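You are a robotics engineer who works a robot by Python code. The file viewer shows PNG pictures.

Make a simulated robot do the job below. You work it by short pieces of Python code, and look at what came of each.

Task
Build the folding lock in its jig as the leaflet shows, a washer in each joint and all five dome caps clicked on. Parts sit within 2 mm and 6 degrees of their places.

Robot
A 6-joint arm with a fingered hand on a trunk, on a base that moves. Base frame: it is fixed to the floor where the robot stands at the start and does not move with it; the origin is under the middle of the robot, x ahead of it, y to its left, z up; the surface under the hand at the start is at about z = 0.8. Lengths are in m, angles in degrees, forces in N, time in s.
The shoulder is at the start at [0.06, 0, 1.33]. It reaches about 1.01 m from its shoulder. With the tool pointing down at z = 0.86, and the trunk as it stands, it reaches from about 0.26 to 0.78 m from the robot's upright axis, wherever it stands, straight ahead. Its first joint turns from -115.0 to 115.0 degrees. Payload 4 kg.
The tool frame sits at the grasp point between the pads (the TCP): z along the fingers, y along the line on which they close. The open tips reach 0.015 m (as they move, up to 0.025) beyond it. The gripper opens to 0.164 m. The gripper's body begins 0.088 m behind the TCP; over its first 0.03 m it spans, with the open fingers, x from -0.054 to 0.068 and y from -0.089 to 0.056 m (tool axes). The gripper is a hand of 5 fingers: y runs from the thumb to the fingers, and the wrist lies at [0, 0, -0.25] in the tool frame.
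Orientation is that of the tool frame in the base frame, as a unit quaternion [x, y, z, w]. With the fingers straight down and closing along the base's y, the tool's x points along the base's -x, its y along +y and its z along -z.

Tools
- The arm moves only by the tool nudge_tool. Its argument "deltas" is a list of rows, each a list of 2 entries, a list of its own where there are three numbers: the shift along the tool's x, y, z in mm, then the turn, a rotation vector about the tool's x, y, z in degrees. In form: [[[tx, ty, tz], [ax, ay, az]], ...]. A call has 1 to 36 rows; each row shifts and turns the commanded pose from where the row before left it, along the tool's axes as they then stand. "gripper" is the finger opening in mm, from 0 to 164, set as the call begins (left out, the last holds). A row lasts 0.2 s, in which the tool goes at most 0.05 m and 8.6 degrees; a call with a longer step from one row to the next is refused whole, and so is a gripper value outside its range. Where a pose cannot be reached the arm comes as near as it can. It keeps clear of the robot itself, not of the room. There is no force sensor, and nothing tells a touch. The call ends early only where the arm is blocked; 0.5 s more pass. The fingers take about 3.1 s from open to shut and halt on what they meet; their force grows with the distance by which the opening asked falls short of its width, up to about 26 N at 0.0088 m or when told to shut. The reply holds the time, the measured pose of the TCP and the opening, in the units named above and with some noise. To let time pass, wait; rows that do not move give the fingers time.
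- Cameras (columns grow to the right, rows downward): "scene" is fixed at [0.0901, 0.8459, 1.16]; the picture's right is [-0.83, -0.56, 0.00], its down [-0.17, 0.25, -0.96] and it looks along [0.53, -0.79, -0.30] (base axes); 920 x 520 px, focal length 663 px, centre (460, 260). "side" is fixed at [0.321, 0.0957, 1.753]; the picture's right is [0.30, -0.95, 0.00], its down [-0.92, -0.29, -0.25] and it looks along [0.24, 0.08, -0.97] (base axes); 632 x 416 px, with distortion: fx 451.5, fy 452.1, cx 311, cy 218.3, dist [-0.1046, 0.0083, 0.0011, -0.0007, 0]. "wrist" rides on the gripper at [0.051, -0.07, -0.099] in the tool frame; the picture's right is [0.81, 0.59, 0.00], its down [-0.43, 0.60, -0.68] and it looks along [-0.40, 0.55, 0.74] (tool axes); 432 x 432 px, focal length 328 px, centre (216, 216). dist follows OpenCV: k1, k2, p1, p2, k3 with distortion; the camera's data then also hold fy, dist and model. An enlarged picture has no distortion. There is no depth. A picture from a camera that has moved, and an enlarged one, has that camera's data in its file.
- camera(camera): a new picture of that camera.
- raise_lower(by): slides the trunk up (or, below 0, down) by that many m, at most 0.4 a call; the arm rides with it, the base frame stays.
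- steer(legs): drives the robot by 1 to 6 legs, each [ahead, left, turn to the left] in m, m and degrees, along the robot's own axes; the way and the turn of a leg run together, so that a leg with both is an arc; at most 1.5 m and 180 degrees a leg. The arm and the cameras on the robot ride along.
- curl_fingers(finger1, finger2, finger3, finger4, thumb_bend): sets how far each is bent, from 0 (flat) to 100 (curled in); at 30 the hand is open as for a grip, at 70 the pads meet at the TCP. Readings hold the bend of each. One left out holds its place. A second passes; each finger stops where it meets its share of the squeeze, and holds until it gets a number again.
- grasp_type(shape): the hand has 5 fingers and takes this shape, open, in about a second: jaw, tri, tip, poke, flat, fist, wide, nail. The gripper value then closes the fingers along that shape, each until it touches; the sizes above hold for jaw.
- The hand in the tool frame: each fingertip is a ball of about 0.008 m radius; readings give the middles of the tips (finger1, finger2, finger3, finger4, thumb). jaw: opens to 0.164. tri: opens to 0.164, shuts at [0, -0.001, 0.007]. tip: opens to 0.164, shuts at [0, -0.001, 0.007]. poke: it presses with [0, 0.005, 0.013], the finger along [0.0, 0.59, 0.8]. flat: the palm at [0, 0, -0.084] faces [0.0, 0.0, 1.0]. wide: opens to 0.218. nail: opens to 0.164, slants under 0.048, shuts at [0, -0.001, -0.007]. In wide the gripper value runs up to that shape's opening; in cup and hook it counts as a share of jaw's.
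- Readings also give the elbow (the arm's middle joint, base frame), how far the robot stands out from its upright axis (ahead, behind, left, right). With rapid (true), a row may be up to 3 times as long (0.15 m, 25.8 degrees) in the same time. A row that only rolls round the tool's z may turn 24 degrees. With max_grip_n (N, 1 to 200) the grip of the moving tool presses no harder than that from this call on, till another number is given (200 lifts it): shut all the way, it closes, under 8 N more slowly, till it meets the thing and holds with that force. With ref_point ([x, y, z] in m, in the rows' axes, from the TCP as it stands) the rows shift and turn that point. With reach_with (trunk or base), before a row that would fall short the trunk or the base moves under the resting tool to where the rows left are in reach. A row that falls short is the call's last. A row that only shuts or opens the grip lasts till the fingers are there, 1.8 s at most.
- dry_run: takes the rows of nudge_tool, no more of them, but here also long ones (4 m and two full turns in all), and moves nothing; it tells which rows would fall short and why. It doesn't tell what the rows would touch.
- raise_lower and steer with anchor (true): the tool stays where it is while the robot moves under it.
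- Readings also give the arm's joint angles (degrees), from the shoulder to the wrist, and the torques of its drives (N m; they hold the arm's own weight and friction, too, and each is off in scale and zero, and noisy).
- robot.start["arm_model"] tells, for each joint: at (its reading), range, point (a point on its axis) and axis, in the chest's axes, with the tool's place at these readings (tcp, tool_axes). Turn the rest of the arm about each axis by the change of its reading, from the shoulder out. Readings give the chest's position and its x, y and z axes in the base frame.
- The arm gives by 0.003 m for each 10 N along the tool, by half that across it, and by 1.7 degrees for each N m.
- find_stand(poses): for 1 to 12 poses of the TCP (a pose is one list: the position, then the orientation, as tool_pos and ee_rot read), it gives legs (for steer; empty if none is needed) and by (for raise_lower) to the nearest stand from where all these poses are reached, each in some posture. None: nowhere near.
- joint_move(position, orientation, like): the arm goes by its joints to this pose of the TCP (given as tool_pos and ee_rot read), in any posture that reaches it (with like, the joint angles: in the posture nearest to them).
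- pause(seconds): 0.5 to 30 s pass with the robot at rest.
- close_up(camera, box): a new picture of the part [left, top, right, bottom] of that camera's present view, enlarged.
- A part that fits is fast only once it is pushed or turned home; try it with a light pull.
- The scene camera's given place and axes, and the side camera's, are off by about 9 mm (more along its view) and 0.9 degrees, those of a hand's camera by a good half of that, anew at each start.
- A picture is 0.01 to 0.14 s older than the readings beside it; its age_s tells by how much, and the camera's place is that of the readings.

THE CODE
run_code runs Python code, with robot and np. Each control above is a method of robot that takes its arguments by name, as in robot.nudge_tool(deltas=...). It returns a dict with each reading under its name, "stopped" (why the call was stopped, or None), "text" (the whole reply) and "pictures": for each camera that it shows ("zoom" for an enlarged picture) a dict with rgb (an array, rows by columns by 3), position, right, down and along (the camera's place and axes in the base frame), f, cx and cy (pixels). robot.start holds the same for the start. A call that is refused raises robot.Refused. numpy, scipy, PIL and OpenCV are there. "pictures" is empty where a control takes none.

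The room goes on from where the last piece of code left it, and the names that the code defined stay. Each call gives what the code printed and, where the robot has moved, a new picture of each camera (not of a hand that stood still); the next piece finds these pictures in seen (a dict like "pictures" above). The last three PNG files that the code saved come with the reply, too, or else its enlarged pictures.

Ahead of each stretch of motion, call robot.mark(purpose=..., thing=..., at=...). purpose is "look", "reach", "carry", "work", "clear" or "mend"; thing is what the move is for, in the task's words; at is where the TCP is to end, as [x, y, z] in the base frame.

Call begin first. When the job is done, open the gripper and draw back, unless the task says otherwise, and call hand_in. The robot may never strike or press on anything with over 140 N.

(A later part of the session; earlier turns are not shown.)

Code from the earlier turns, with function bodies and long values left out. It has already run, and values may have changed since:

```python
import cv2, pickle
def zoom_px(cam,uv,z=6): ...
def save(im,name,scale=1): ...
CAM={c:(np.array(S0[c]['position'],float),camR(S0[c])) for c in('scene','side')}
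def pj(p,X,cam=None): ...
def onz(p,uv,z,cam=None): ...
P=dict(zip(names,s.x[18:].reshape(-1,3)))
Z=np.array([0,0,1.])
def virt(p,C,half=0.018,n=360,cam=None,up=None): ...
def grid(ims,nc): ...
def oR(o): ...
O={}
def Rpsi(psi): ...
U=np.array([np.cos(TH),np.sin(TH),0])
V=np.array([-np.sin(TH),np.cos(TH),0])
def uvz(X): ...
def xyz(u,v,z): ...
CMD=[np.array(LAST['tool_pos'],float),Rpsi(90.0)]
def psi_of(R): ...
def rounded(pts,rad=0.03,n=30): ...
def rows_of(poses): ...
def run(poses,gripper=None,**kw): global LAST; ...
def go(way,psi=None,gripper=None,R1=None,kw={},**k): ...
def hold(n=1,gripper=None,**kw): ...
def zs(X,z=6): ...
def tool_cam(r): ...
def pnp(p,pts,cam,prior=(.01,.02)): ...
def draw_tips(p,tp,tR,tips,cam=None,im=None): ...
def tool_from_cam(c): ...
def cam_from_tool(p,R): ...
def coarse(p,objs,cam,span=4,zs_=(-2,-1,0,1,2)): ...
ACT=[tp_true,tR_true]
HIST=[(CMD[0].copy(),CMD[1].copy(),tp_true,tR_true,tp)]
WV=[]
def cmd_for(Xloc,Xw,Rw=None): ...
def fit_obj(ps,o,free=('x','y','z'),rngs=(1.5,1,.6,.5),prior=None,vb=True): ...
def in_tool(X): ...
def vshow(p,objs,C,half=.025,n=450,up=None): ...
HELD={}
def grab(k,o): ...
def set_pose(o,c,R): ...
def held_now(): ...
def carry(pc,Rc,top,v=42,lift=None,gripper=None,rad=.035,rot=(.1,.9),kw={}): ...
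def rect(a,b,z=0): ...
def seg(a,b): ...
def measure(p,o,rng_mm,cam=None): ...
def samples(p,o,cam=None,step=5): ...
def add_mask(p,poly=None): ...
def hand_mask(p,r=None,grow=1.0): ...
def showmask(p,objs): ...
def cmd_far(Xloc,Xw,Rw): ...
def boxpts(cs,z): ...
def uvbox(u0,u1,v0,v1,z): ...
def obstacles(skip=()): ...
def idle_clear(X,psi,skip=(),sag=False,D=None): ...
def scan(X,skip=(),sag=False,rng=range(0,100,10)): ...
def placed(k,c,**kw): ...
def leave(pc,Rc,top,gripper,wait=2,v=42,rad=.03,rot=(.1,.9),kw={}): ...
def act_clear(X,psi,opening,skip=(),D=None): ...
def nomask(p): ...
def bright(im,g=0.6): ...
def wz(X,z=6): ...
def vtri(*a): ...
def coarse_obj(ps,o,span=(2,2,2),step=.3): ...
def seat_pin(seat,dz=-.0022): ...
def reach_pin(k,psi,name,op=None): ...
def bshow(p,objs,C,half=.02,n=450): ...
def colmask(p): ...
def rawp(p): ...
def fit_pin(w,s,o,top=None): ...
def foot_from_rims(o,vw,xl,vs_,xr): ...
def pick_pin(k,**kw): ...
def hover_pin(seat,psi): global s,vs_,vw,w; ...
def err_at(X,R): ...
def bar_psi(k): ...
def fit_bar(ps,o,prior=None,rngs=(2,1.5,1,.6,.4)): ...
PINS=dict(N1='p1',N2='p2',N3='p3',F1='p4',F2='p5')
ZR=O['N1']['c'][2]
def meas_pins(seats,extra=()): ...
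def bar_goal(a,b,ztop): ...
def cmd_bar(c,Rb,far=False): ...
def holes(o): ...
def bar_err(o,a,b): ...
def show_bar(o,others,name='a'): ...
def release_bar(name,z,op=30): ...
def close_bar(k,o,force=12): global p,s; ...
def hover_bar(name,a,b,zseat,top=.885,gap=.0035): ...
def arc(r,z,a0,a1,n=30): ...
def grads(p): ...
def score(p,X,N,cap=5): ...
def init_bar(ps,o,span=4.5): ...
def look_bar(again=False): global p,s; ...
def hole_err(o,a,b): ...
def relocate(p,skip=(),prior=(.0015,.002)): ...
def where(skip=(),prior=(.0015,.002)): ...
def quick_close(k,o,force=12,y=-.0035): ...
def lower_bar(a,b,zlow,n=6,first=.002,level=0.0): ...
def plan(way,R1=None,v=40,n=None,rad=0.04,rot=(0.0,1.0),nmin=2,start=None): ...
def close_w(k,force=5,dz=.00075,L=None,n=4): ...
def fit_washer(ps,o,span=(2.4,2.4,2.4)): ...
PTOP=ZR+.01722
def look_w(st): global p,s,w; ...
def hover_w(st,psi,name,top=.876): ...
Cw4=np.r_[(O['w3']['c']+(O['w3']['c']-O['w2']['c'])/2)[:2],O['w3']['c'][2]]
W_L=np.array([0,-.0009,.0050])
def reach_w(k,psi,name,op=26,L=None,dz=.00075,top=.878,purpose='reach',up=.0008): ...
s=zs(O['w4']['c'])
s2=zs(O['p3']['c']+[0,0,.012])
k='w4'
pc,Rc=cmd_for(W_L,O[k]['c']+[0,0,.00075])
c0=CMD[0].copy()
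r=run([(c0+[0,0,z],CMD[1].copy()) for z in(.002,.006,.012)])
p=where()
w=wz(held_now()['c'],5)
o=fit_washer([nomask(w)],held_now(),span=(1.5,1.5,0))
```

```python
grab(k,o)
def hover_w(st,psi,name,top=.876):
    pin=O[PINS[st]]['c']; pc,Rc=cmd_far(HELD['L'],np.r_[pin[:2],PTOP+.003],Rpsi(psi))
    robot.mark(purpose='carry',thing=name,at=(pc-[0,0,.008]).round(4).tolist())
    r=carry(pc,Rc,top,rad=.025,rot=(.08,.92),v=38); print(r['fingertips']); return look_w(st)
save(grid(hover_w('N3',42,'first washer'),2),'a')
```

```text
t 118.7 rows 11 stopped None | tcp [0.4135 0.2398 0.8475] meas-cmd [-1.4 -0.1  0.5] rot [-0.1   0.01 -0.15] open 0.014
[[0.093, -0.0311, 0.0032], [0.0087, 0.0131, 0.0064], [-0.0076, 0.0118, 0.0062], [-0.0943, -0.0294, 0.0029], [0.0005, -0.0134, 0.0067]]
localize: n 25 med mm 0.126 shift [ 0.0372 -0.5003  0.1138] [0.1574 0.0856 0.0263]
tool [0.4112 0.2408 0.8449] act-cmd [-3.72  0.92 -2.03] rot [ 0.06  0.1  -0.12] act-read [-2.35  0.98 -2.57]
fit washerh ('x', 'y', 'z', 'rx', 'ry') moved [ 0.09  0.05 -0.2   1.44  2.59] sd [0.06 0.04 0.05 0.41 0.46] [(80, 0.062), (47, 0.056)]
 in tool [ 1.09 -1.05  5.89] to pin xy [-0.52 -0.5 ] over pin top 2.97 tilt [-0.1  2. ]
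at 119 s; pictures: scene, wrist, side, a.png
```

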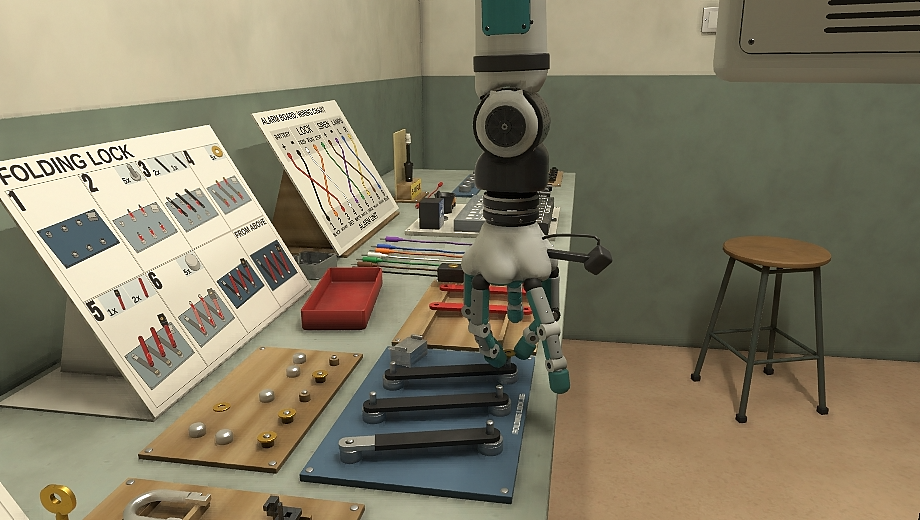

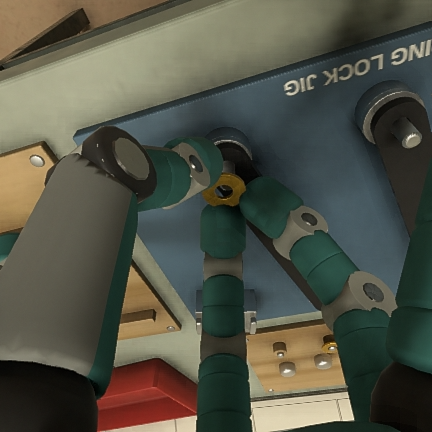

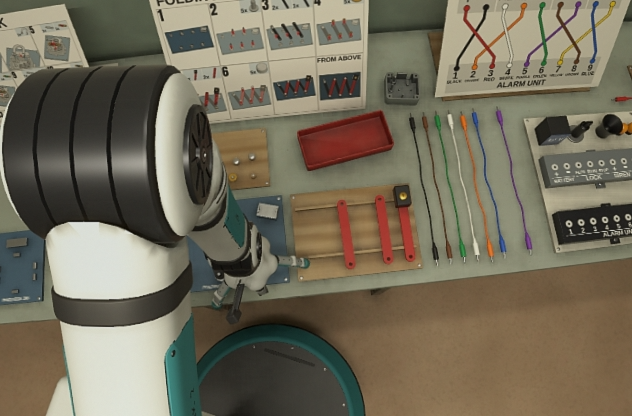

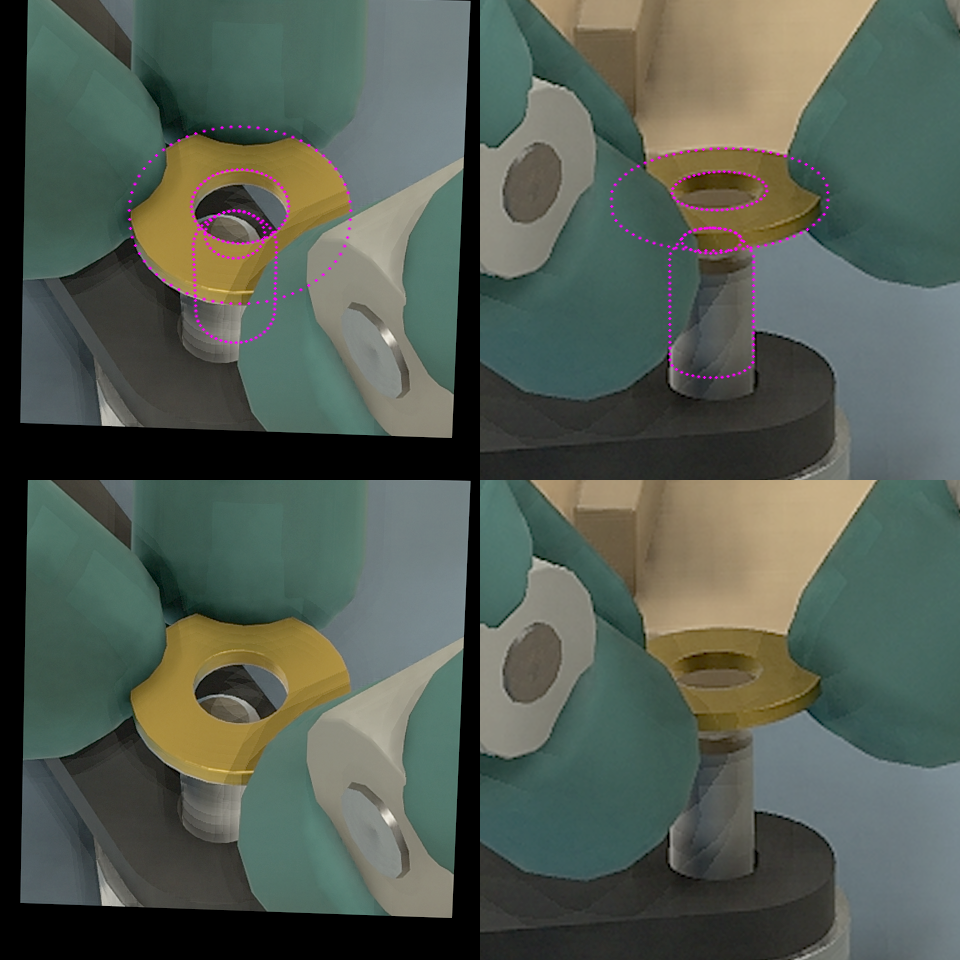

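```python
_samples2=samples
def samples(p,o,cam=None,step=5):
    if o['t']!='sides': return _samples2(p,o,cam,step)
    c=cam if cam is not None else CAM[p['cam']]; d=o['c']-c[0]; d[2]=0; D=np.linalg.norm(d); d/=D; t=np.cross(d,Z); r=o['r']; zz=np.linspace(*o['zr'],20)
    L=np.vstack([sg*t*r*np.sqrt(1-(r/D)**2)-d*r*r/D+zz[:,None]*Z for sg in(1,-1)]); X=L+o['c']; q=pj(p,X,c); tt=pj(p,X+Z*1e-4,c)-q; tt/=np.linalg.norm(tt,axis=1)[:,None]
    return L,q,np.c_[tt[:,1],-tt[:,0]]
def refit_pin(st,ps,zr=(.0085,.0165)):
    k=PINS[st]; o=dict(t='sides',c=O[k]['c'].copy(),r=.0035,zr=zr)
    o=coarse_obj(ps,o,span=(1.2,1.2,0),step=.15); o=fit_obj(ps,o,free=('x','y'),rngs=(.4,.3),prior=dict(x=.0005,y=.0005))
    print(' pin',st,'moved',np.round((o['c']-O[k]['c'])*1e3,2),'off ring',np.round(uvz(o['c']-O[st]['c'])*1e3,2)); O[k]['c']=o['c']
refit_pin('N3',[nomask(w),s])
save(grid([bshow(q,[O['p3']],O['w4']['c']-[0,0,.003],n=480) for q in(w,s)],2),'b')
```

```text
fit sides ('x', 'y') moved [0.23 0.  ] sd [0.03 0.02] [(17, 0.056), (24, 0.043)]
 pin N3 moved [-0.67  1.2   0.  ] off ring [-0.35  0.42 -2.76]
at 119 s; pictures: b.png
```

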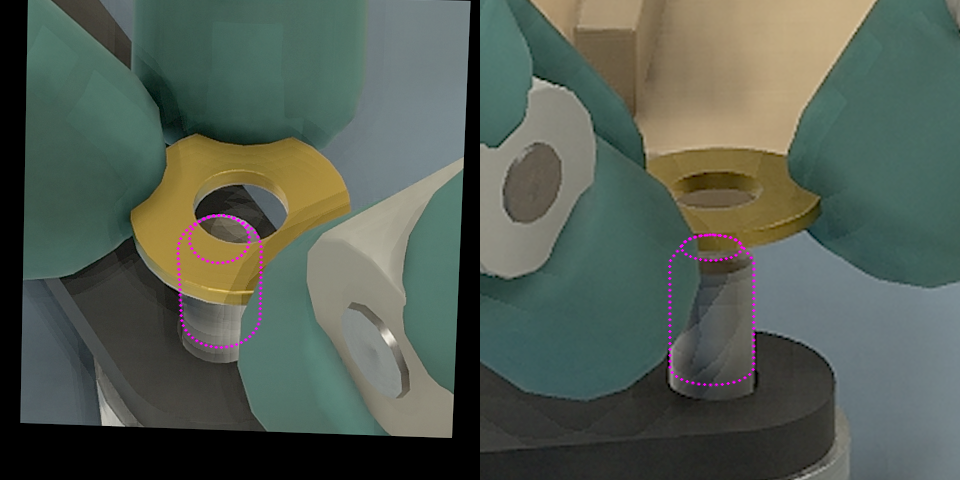

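```python
def thread_w(st,depth=None):
    global p,s,w
    pin=O[PINS[st]]['c']; zt=max(ZR+.005+.0150-HELD['L'][2],ZR+.0055) if depth is None else PTOP-depth
    pc,Rc=cmd_for(HELD['L'],np.r_[pin[:2],zt]); mid=pc.copy(); mid[2]=CMD[0][2]-.001
    ps=plan([mid],n=1); ps+=plan([pc],n=4,start=ps[-1]); r=run(ps); print(r['fingertips'])
    C=np.r_[pin[:2],zt]; s=zs(C); w=zoom_px('wrist',(222,188),5)
    return [bright(w),bright(virt(s,C,.02,432))]
def drop_w(st,name,op=25.5):
    k=HELD['k']; pin=O[PINS[st]]['c']; robot.mark(purpose='clear',thing=name,at=CMD[0].round(4).tolist())
    r=hold(1,gripper=op); placed(k,np.r_[pin[:2],ZR+.005],t='washer')
    s=zs(O[k]['c']+[0,0,.005]); w=zoom_px('wrist',(222,170),4)
    return [bright(w),bshow(s,[O[k]],O[k]['c']+[0,0,.004],n=432)]
ims=thread_w('N3'); save(grid(ims,2),'a')
```

```text
t 120.1 rows 5 stopped None | tcp [0.4132 0.2408 0.8421] meas-cmd [-1.5 -0.8  1.2] rot [ 0.05  0.07 -0.15] open 0.014
[[0.093, -0.0311, 0.0032], [0.0096, 0.0122, 0.0056], [-0.0076, 0.0118, 0.0062], [-0.0933, -0.0296, 0.003], [-0.0003, -0.0146, 0.0059]]
at 120 s; pictures: scene, wrist, side, a.png
```

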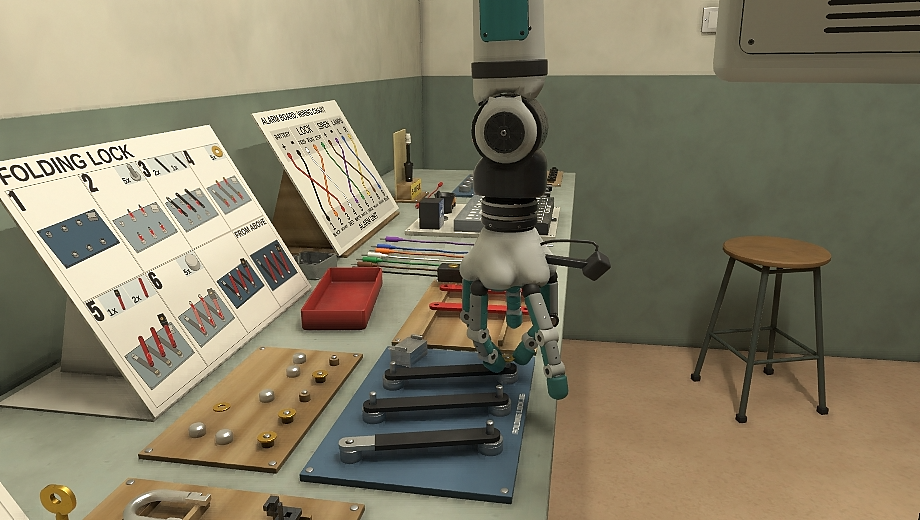

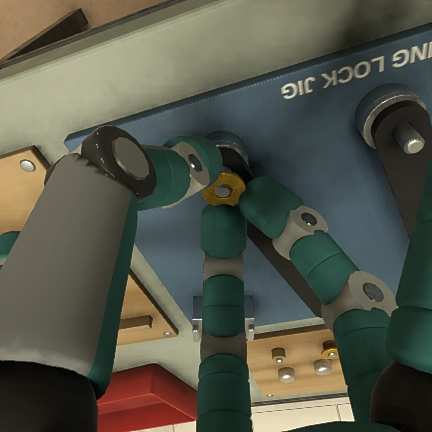

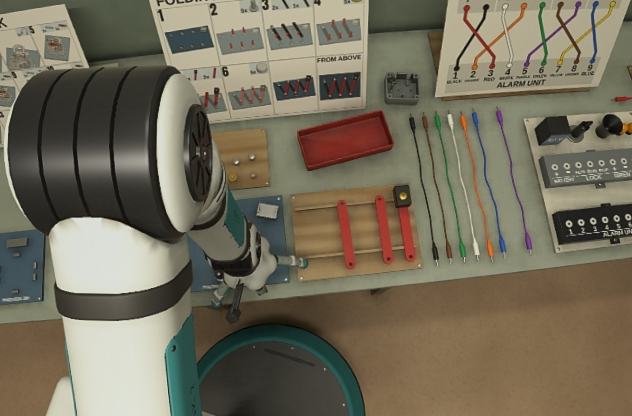

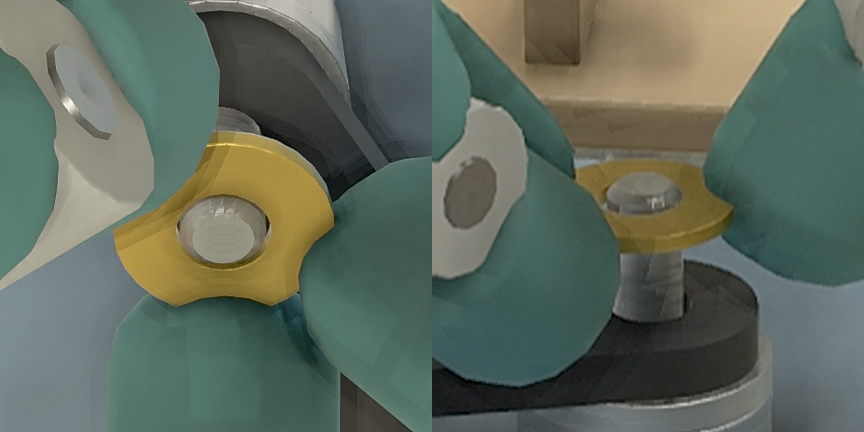

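```python
ims=drop_w('N3','first washer'); save(grid(ims,2),'b')
W_L=np.array([.0002,-.0009,.0056])
def pick_w(k,psi,name):
    global p,w
    p=reach_w(k,psi,name,op=None,up=0.0003)
    L=in_tool(O[k]['c']+[0,0,.00075]); assert np.linalg.norm(L-W_L)<.0035
    if L[2]>.0063 or np.linalg.norm((L-W_L)[:2])>.0009:
        pc,Rc=cmd_for(W_L,O[k]['c']+[0,0,.00075]); r=go([pc],n=2); p=where(); L=in_tool(O[k]['c']+[0,0,.00075]); print('in tool',L*1e3); del HIST[-1]
    assert L[2]<.0066
    r=hold(3,gripper=0,max_grip_n=5); print(r['fingertips'])
    c0=CMD[0].copy(); r=run([(c0+[0,0,z],CMD[1].copy()) for z in(.002,.006,.012)]); print(r['fingertips'])
    O[k]['held']=True; HELD.clear(); HELD.update(k=k,L=np.array([.0007,-.0008,L[2]+.0004]),R=ACT[1].T)
    w=zoom_px('wrist',(222,188),5); save(bright(w),'c')
    return .011<r['opening']<.02
if pick_w('w3',27,'second washer'):
    ims=hover_w('N2',45,'second washer'); refit_pin('N2',[nomask(w),s]); save(grid(ims[:2]+[bshow(q,[O['p2']],O['w3']['c']-[0,0,.003],n=480) for q in(w,s)],2),'a')
```

```text
t 121.8 rows 1 stopped None | tcp [0.4132 0.2408 0.8422] meas-cmd [-1.5 -0.8  1.3] rot [ 0.05  0.07 -0.15] open 0.0245
t 124.5 rows 11 stopped None | tcp [0.5945 0.3557 0.8221] meas-cmd [-2.  -0.5  0.3] rot [-0.07  0.12 -0.  ] open 0.0246
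[[0.113, -0.0363, -0.0105], [0.0124, 0.017, 0.007], [-0.0122, 0.017, 0.0067], [-0.1122, -0.0377, -0.0101], [-0.0002, -0.0203, 0.0071]] [0.26, -24.98, 0.16, -4.41, 0.1, 0.07, 0.0]
localize: n 13 med mm 0.07 shift [-0.4371 -0.7467  0.3832] [0.1134 0.0423 0.1736]
tool [0.5931 0.3574 0.8198] act-cmd [-3.34  1.13 -1.93] rot [0.04 0.16 0.17] act-read [-1.37  1.66 -2.26]
in tool [ 0.4158 -0.6912  6.1998]
t 126.2 rows 3 stopped None | tcp [0.5944 0.356  0.8225] meas-cmd [-2.1 -0.2  0.7] rot [-0.07  0.12 -0.  ] open 0.0125
[[0.098, -0.0311, 0.0014], [0.0088, 0.0108, 0.0075], [-0.0092, 0.0127, 0.0061], [-0.0994, -0.0333, -0.0008], [0.0003, -0.0128, 0.0062]]
t 127.3 rows 3 stopped None | tcp [0.5946 0.3555 0.834 ] meas-cmd [-1.9 -0.7  0.2] rot [-0.07  0.12 -0.  ] open 0.0065
[[0.1073, -0.0353, -0.006], [0.0072, 0.0092, 0.0071], [-0.0074, 0.0103, 0.0071], [-0.109, -0.0362, -0.0076], [-0.0003, -0.0099, 0.0054]]
at 127 s; pictures: scene, wrist, side, b.png, c.png
```

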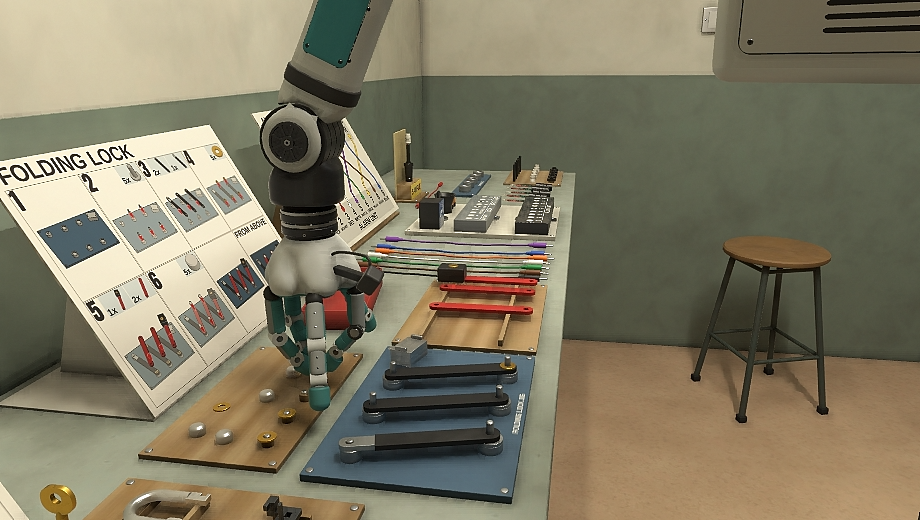

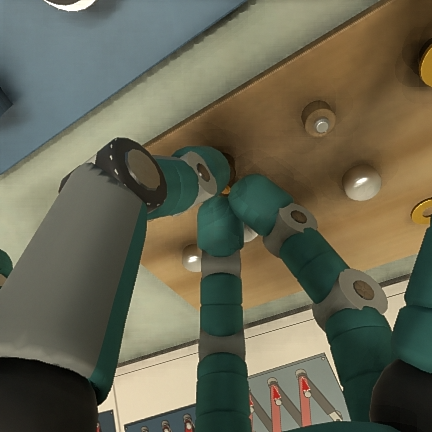

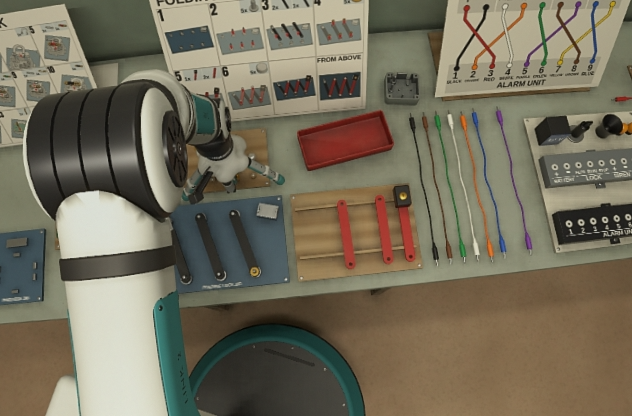

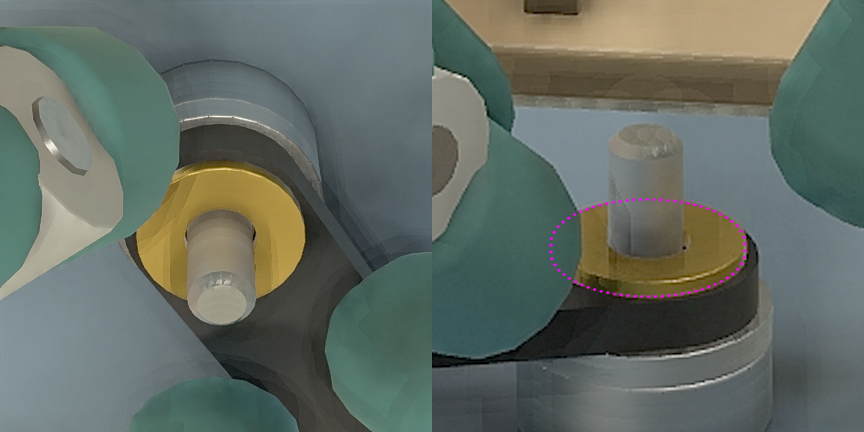

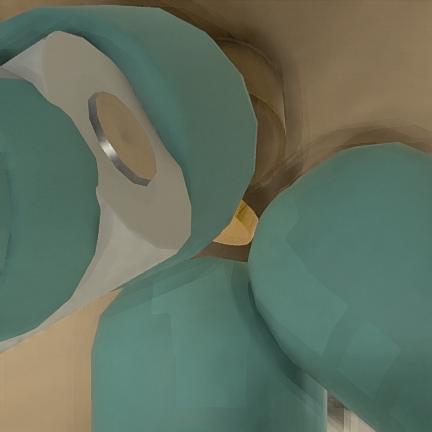

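```python
Cw3=O['w3']['c'].copy()
s=zs(Cw3+[0,0,.005]); save(bright(s),'a'); d=zoom_px('side',(232,172),6); save(bright(d),'b'); w=zoom_px('wrist',(225,185),3.5); save(bright(w),'c',1.5)
```

```text
at 127 s; pictures: a.png, b.png, c.png
```

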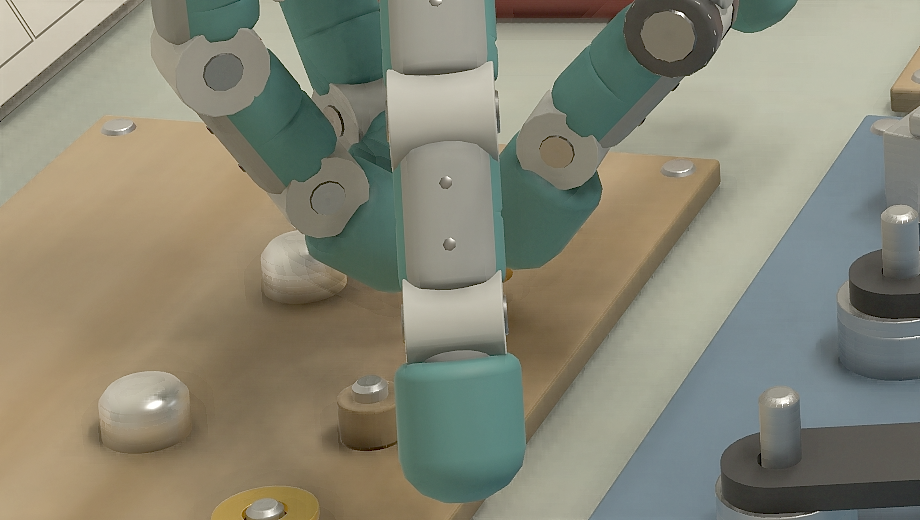

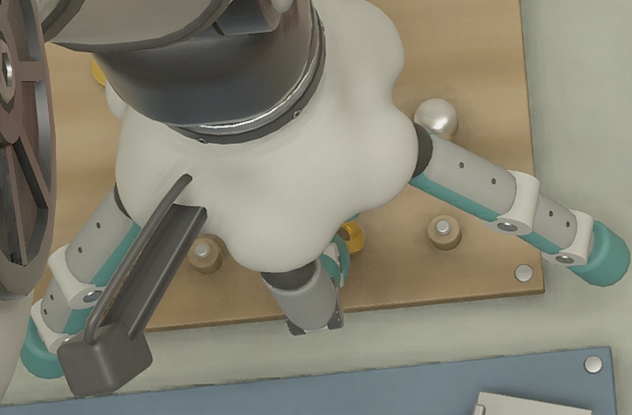

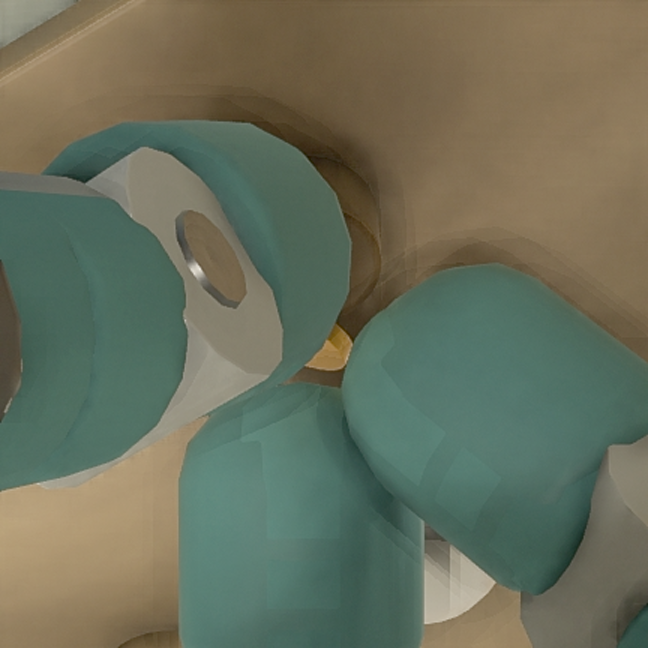

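```python
print(pj(d,O['post0']['c']),pj(d,Cw4),pj(d,Cw3))
for z in(.8057,.812,.818,.824):
    print(z,'side centre',np.round(uvz(onz(d,(344,237),z)-Cw3)*1e3,1),'scene right rim',np.round(uvz(onz(s,(512,273),z)-Cw3)*1e3,1))
p=where(); w['cam']=p['cam']
for z in(.8057,.812,.818,.824): print(z,'wrist far rim',np.round(uvz(onz(w,(330/1.5,370/1.5),z)-Cw3)*1e3,1))
save(grid([cv2.resize(bright(d)[190:290,290:390],None,fx=5,fy=5,interpolation=cv2.INTER_CUBIC),bright(zoom_px('wrist',(228,190),6))],2),'a')
```

```text
[[202.6819 251.8364]] [[443.3213 228.3007]] [[323.1379 240.0552]]
0.8057 side centre [ 3.1 -6.8 -7.2] scene right rim [ -1.7 -20.1  -7.2]
0.812 side centre [ 0.7 -7.7 -0.9] scene right rim [-6.7 -8.1 -0.9]
0.818 side centre [-1.5 -8.5  5.1] scene right rim [-11.5   3.4   5.1]
0.824 side centre [-3.8 -9.4 11.1] scene right rim [-16.3  14.8  11.1]
localize: n 13 med mm 0.056 shift [-0.2918 -0.8889  0.3871] [ 0.1875 -0.0248  0.1618]
tool [0.593  0.3573 0.8312] act-cmd [-3.52  1.03 -2.54] rot [0.11 0.1  0.16] act-read [-1.64  1.76 -2.77]
0.8057 wrist far rim [15.5 -7.3 -7.2]
0.812 wrist far rim [11.  -4.8 -0.9]
0.818 wrist far rim [ 6.8 -2.5  5.1]
0.824 wrist far rim [ 2.6 -0.1 11.1]
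at 127 s; pictures: a.png
```

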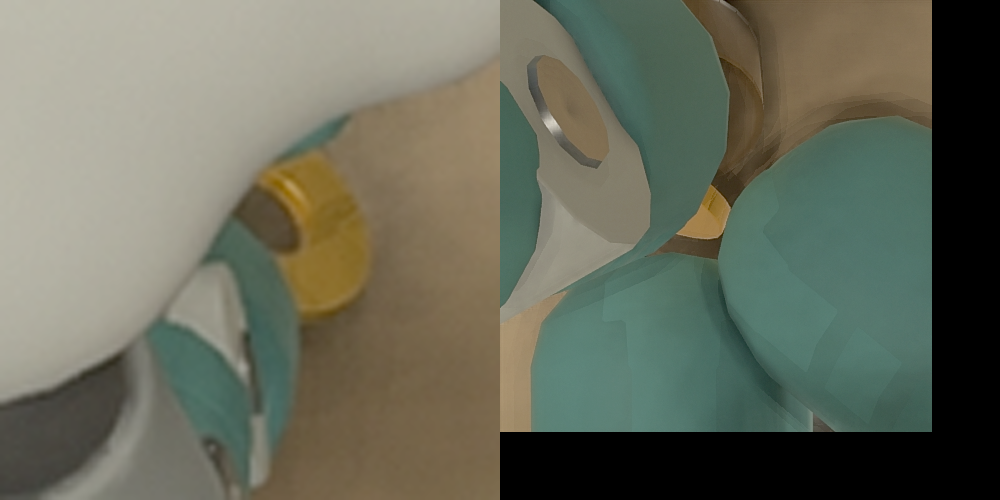

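```python
HELD.clear(); O['post3']=dict(t='peg',c=np.r_[P['w3'][:2]*0+Cw3[:2],Cw3[2]],g='wp'); O['post4']=dict(t='peg',c=Cw4.copy(),g='wp')
robot.mark(purpose='mend',thing='second washer',at=(CMD[0]+[0,0,.035]).round(4).tolist())
r=go([CMD[0]+[0,0,.035]],v=20)
r=robot.grasp_type(shape='nail'); LAST=r; print(r['text'])
p=where(); C=Cw3+xyz(.002,-.008,-.001); s=zs(C); w=wz(C,6); d=zoom_px('side',(232,172),6)
save(grid([bright(virt(q,C,.02,440,up=U if q is d else None)) for q in(w,s,d)],3),'a')
```

```text
t 128.4 rows 3 stopped None | tcp [0.5951 0.3558 0.8687] meas-cmd [-1.4 -0.4 -0.1] rot [-0.07  0.12 -0.  ] open 0.0
t: 129.5
tool_pos: [0.5951, 0.3558, 0.8686]
ee_rot: [0.523, 0.852, 0.0, 0.001]
opening: 0.1567
shape: nail
bend: [0.0, 31.0, 32.0, 0.0, 32.0]
fingertips: [[0.112, -0.0361, -0.0103], [0.0525, 0.0713, 0.0082], [-0.0509, 0.0686, 0.0095], [-0.113, -0.0363, -0.0106], [-0.0001, -0.0862, 0.0091]]
joint angles: [-22.9, 61.6, 0.0, 91.5, 0.1, 26.7, -4.2]
joint torques: [-0.36, -24.43, 1.11, -5.59, 0.13, 0.1, 0.03]
elbow: [0.3892, 0.2691, 1.4628]
trunk travel left (down, up): [-0.858, 0.132]
robot x, y, heading: [0.0298, 0.1391, 0.2]
stands out: [0.661, 0.332, 0.314, 0.313]
chest position: [0.0313, 0.143, 1.3299]
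chest axes: [[1.0, -0.0001, -0.0019], [0.0001, 1.0, -0.0018], [0.0019, 0.0018, 1.0]]
localize: n 19 med mm 0.056 shift [-0.079  -0.6752  0.0008] [ 0.1684 -0.008   0.1567]
tool [0.5938 0.3573 0.8665] act-cmd [-2.65  1.1  -2.27] rot [0.09 0.11 0.16] act-read [-1.27  1.53 -2.1 ]
at 130 s; pictures: scene, wrist, side, a.png
```

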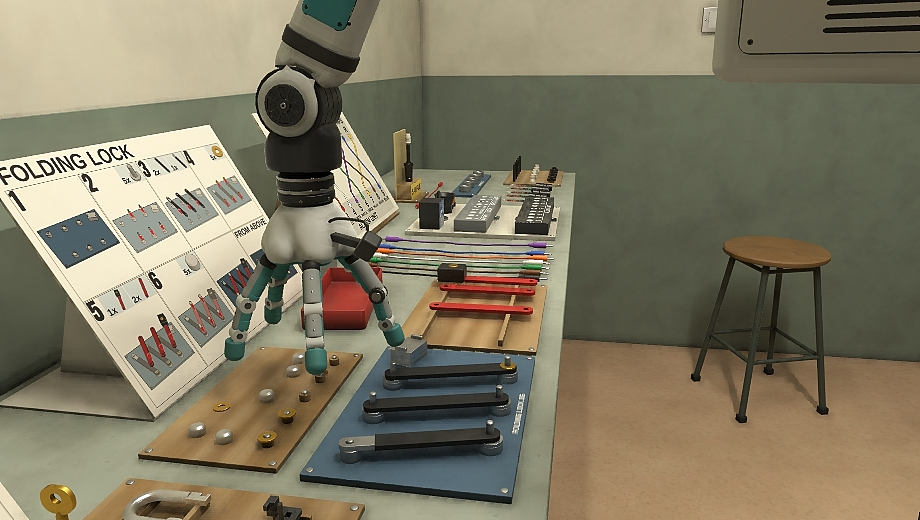

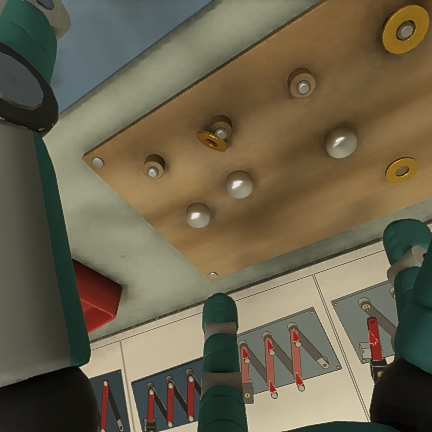

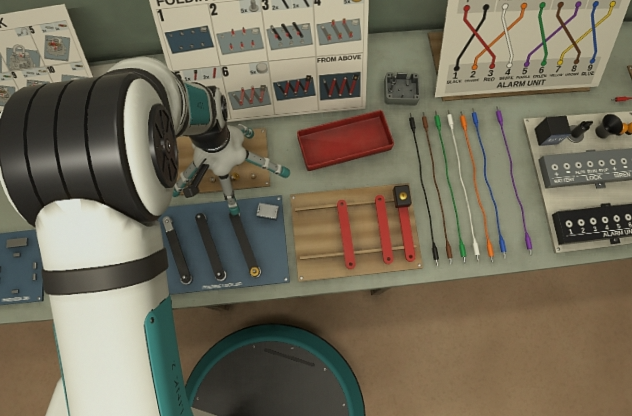

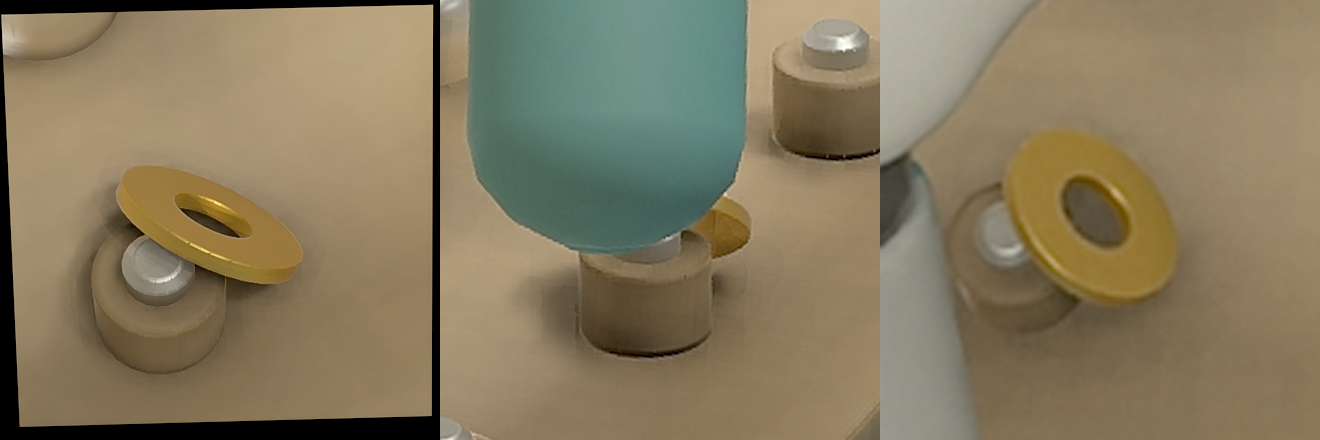

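```python
def tilt_search(ps,o):
    best=(-1,)
    for az in np.radians(np.arange(-80,-30,5)):
        for tl in np.radians(np.arange(25,60,3)):
            n=np.sin(tl)*(np.cos(az)*U+np.sin(az)*V)+np.cos(tl)*Z; rv=np.cross(Z,n); rv=rv/np.linalg.norm(rv)*tl
            q=dict(o,t='washerh',rx=rv[0],ry=rv[1],c=o['c']-n*.00075); sc_=0
            for p_ in ps:
                L,_,N=samples(p_,q); sc_+=score(p_,L@oR(q).T+q['c'],N,8)
            if sc_>best[0]: best=(sc_,q)
    return best[1]
vw=virt(w,C,.02,440); vd=virt(d,C,.02,440,up=U); c3,e=vtri((vw,(210,222)),(vd,(212,215))); print(uvz(c3-Cw3)*1e3,e)
o=tilt_search([rawp(w),rawp(d)],dict(O['w3'],c=c3)); o=fit_obj([rawp(w),rawp(d)],o,free=('x','y','z','rx','ry'),rngs=(.8,.5,.4),prior=dict(rx=.2,ry=.2))
n=oR(o)[:,2]; print('centre',uvz(o['c']+n*.00075-Cw3)*1e3,'tilt',np.degrees(np.arccos(n[2])),'dir',np.degrees(np.arctan2(n@V,n@U)))
O['w3'].update(o); O['w3']['held']=False
r=hold(1,gripper=28); 
if r['opening']>.031: r=hold(1)
print(r['text'])
s=zs(ACT[0]-[0,0,.002],4); w=zoom_px('wrist',(222,205),2.5); w['cam']=WV[0]['cam']
save(draw_tips(s,*ACT,r['fingertips'],im=bright(s)),'a'); save(draw_tips(w,*ACT,r['fingertips'],im=bright(w)),'b',2)
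```

```text
[ 2.5834 -7.2343 -1.3619] 0.07
fit washerh ('x', 'y', 'z', 'rx', 'ry') moved [-0.12 -0.   -0.14  0.55  1.22] sd [0.09 0.04 0.16 0.41 0.33] [(109, 0.068), (46, 0.17)]
centre [ 2.479  -7.1981 -1.5094] tilt 44.241692135104394 dir -69.32668479406576
t 132.7 rows 1 stopped None | tcp [0.5951 0.3558 0.8686] meas-cmd [-1.4 -0.4 -0.2] rot [-0.07  0.12 -0.  ] open 0.0294
t: 132.7
tool_pos: [0.5951, 0.3558, 0.8686]
ee_rot: [0.523, 0.852, 0.0, 0.001]
opening: 0.0294
shape: nail
bend: [0.0, 69.0, 70.0, 0.0, 57.0]
fingertips: [[0.1128, -0.0367, -0.0112], [0.0132, 0.0176, -0.0075], [-0.0128, 0.017, -0.008], [-0.1132, -0.0374, -0.0111], [-0.0002, -0.0231, -0.0078]]
joint angles: [-22.9, 61.6, 0.0, 91.5, 0.1, 26.7, -4.2]
joint torques: [-0.12, -24.15, 0.68, -5.61, 0.05, 0.13, 0.1]
elbow: [0.3892, 0.2691, 1.4628]
joints allow a turn about the tool's z of: [170.0, -170.0]
trunk travel left (down, up): [-0.858, 0.132]
robot x, y, heading: [0.0298, 0.1391, 0.2]
stands out: [0.642, 0.332, 0.314, 0.313]
chest position: [0.0313, 0.143, 1.3299]
chest axes: [[1.0, -0.0001, -0.0019], [0.0001, 1.0, -0.0018], [0.0019, 0.0018, 1.0]]
at 133 s; pictures: scene, wrist, side, a.png, b.png
```

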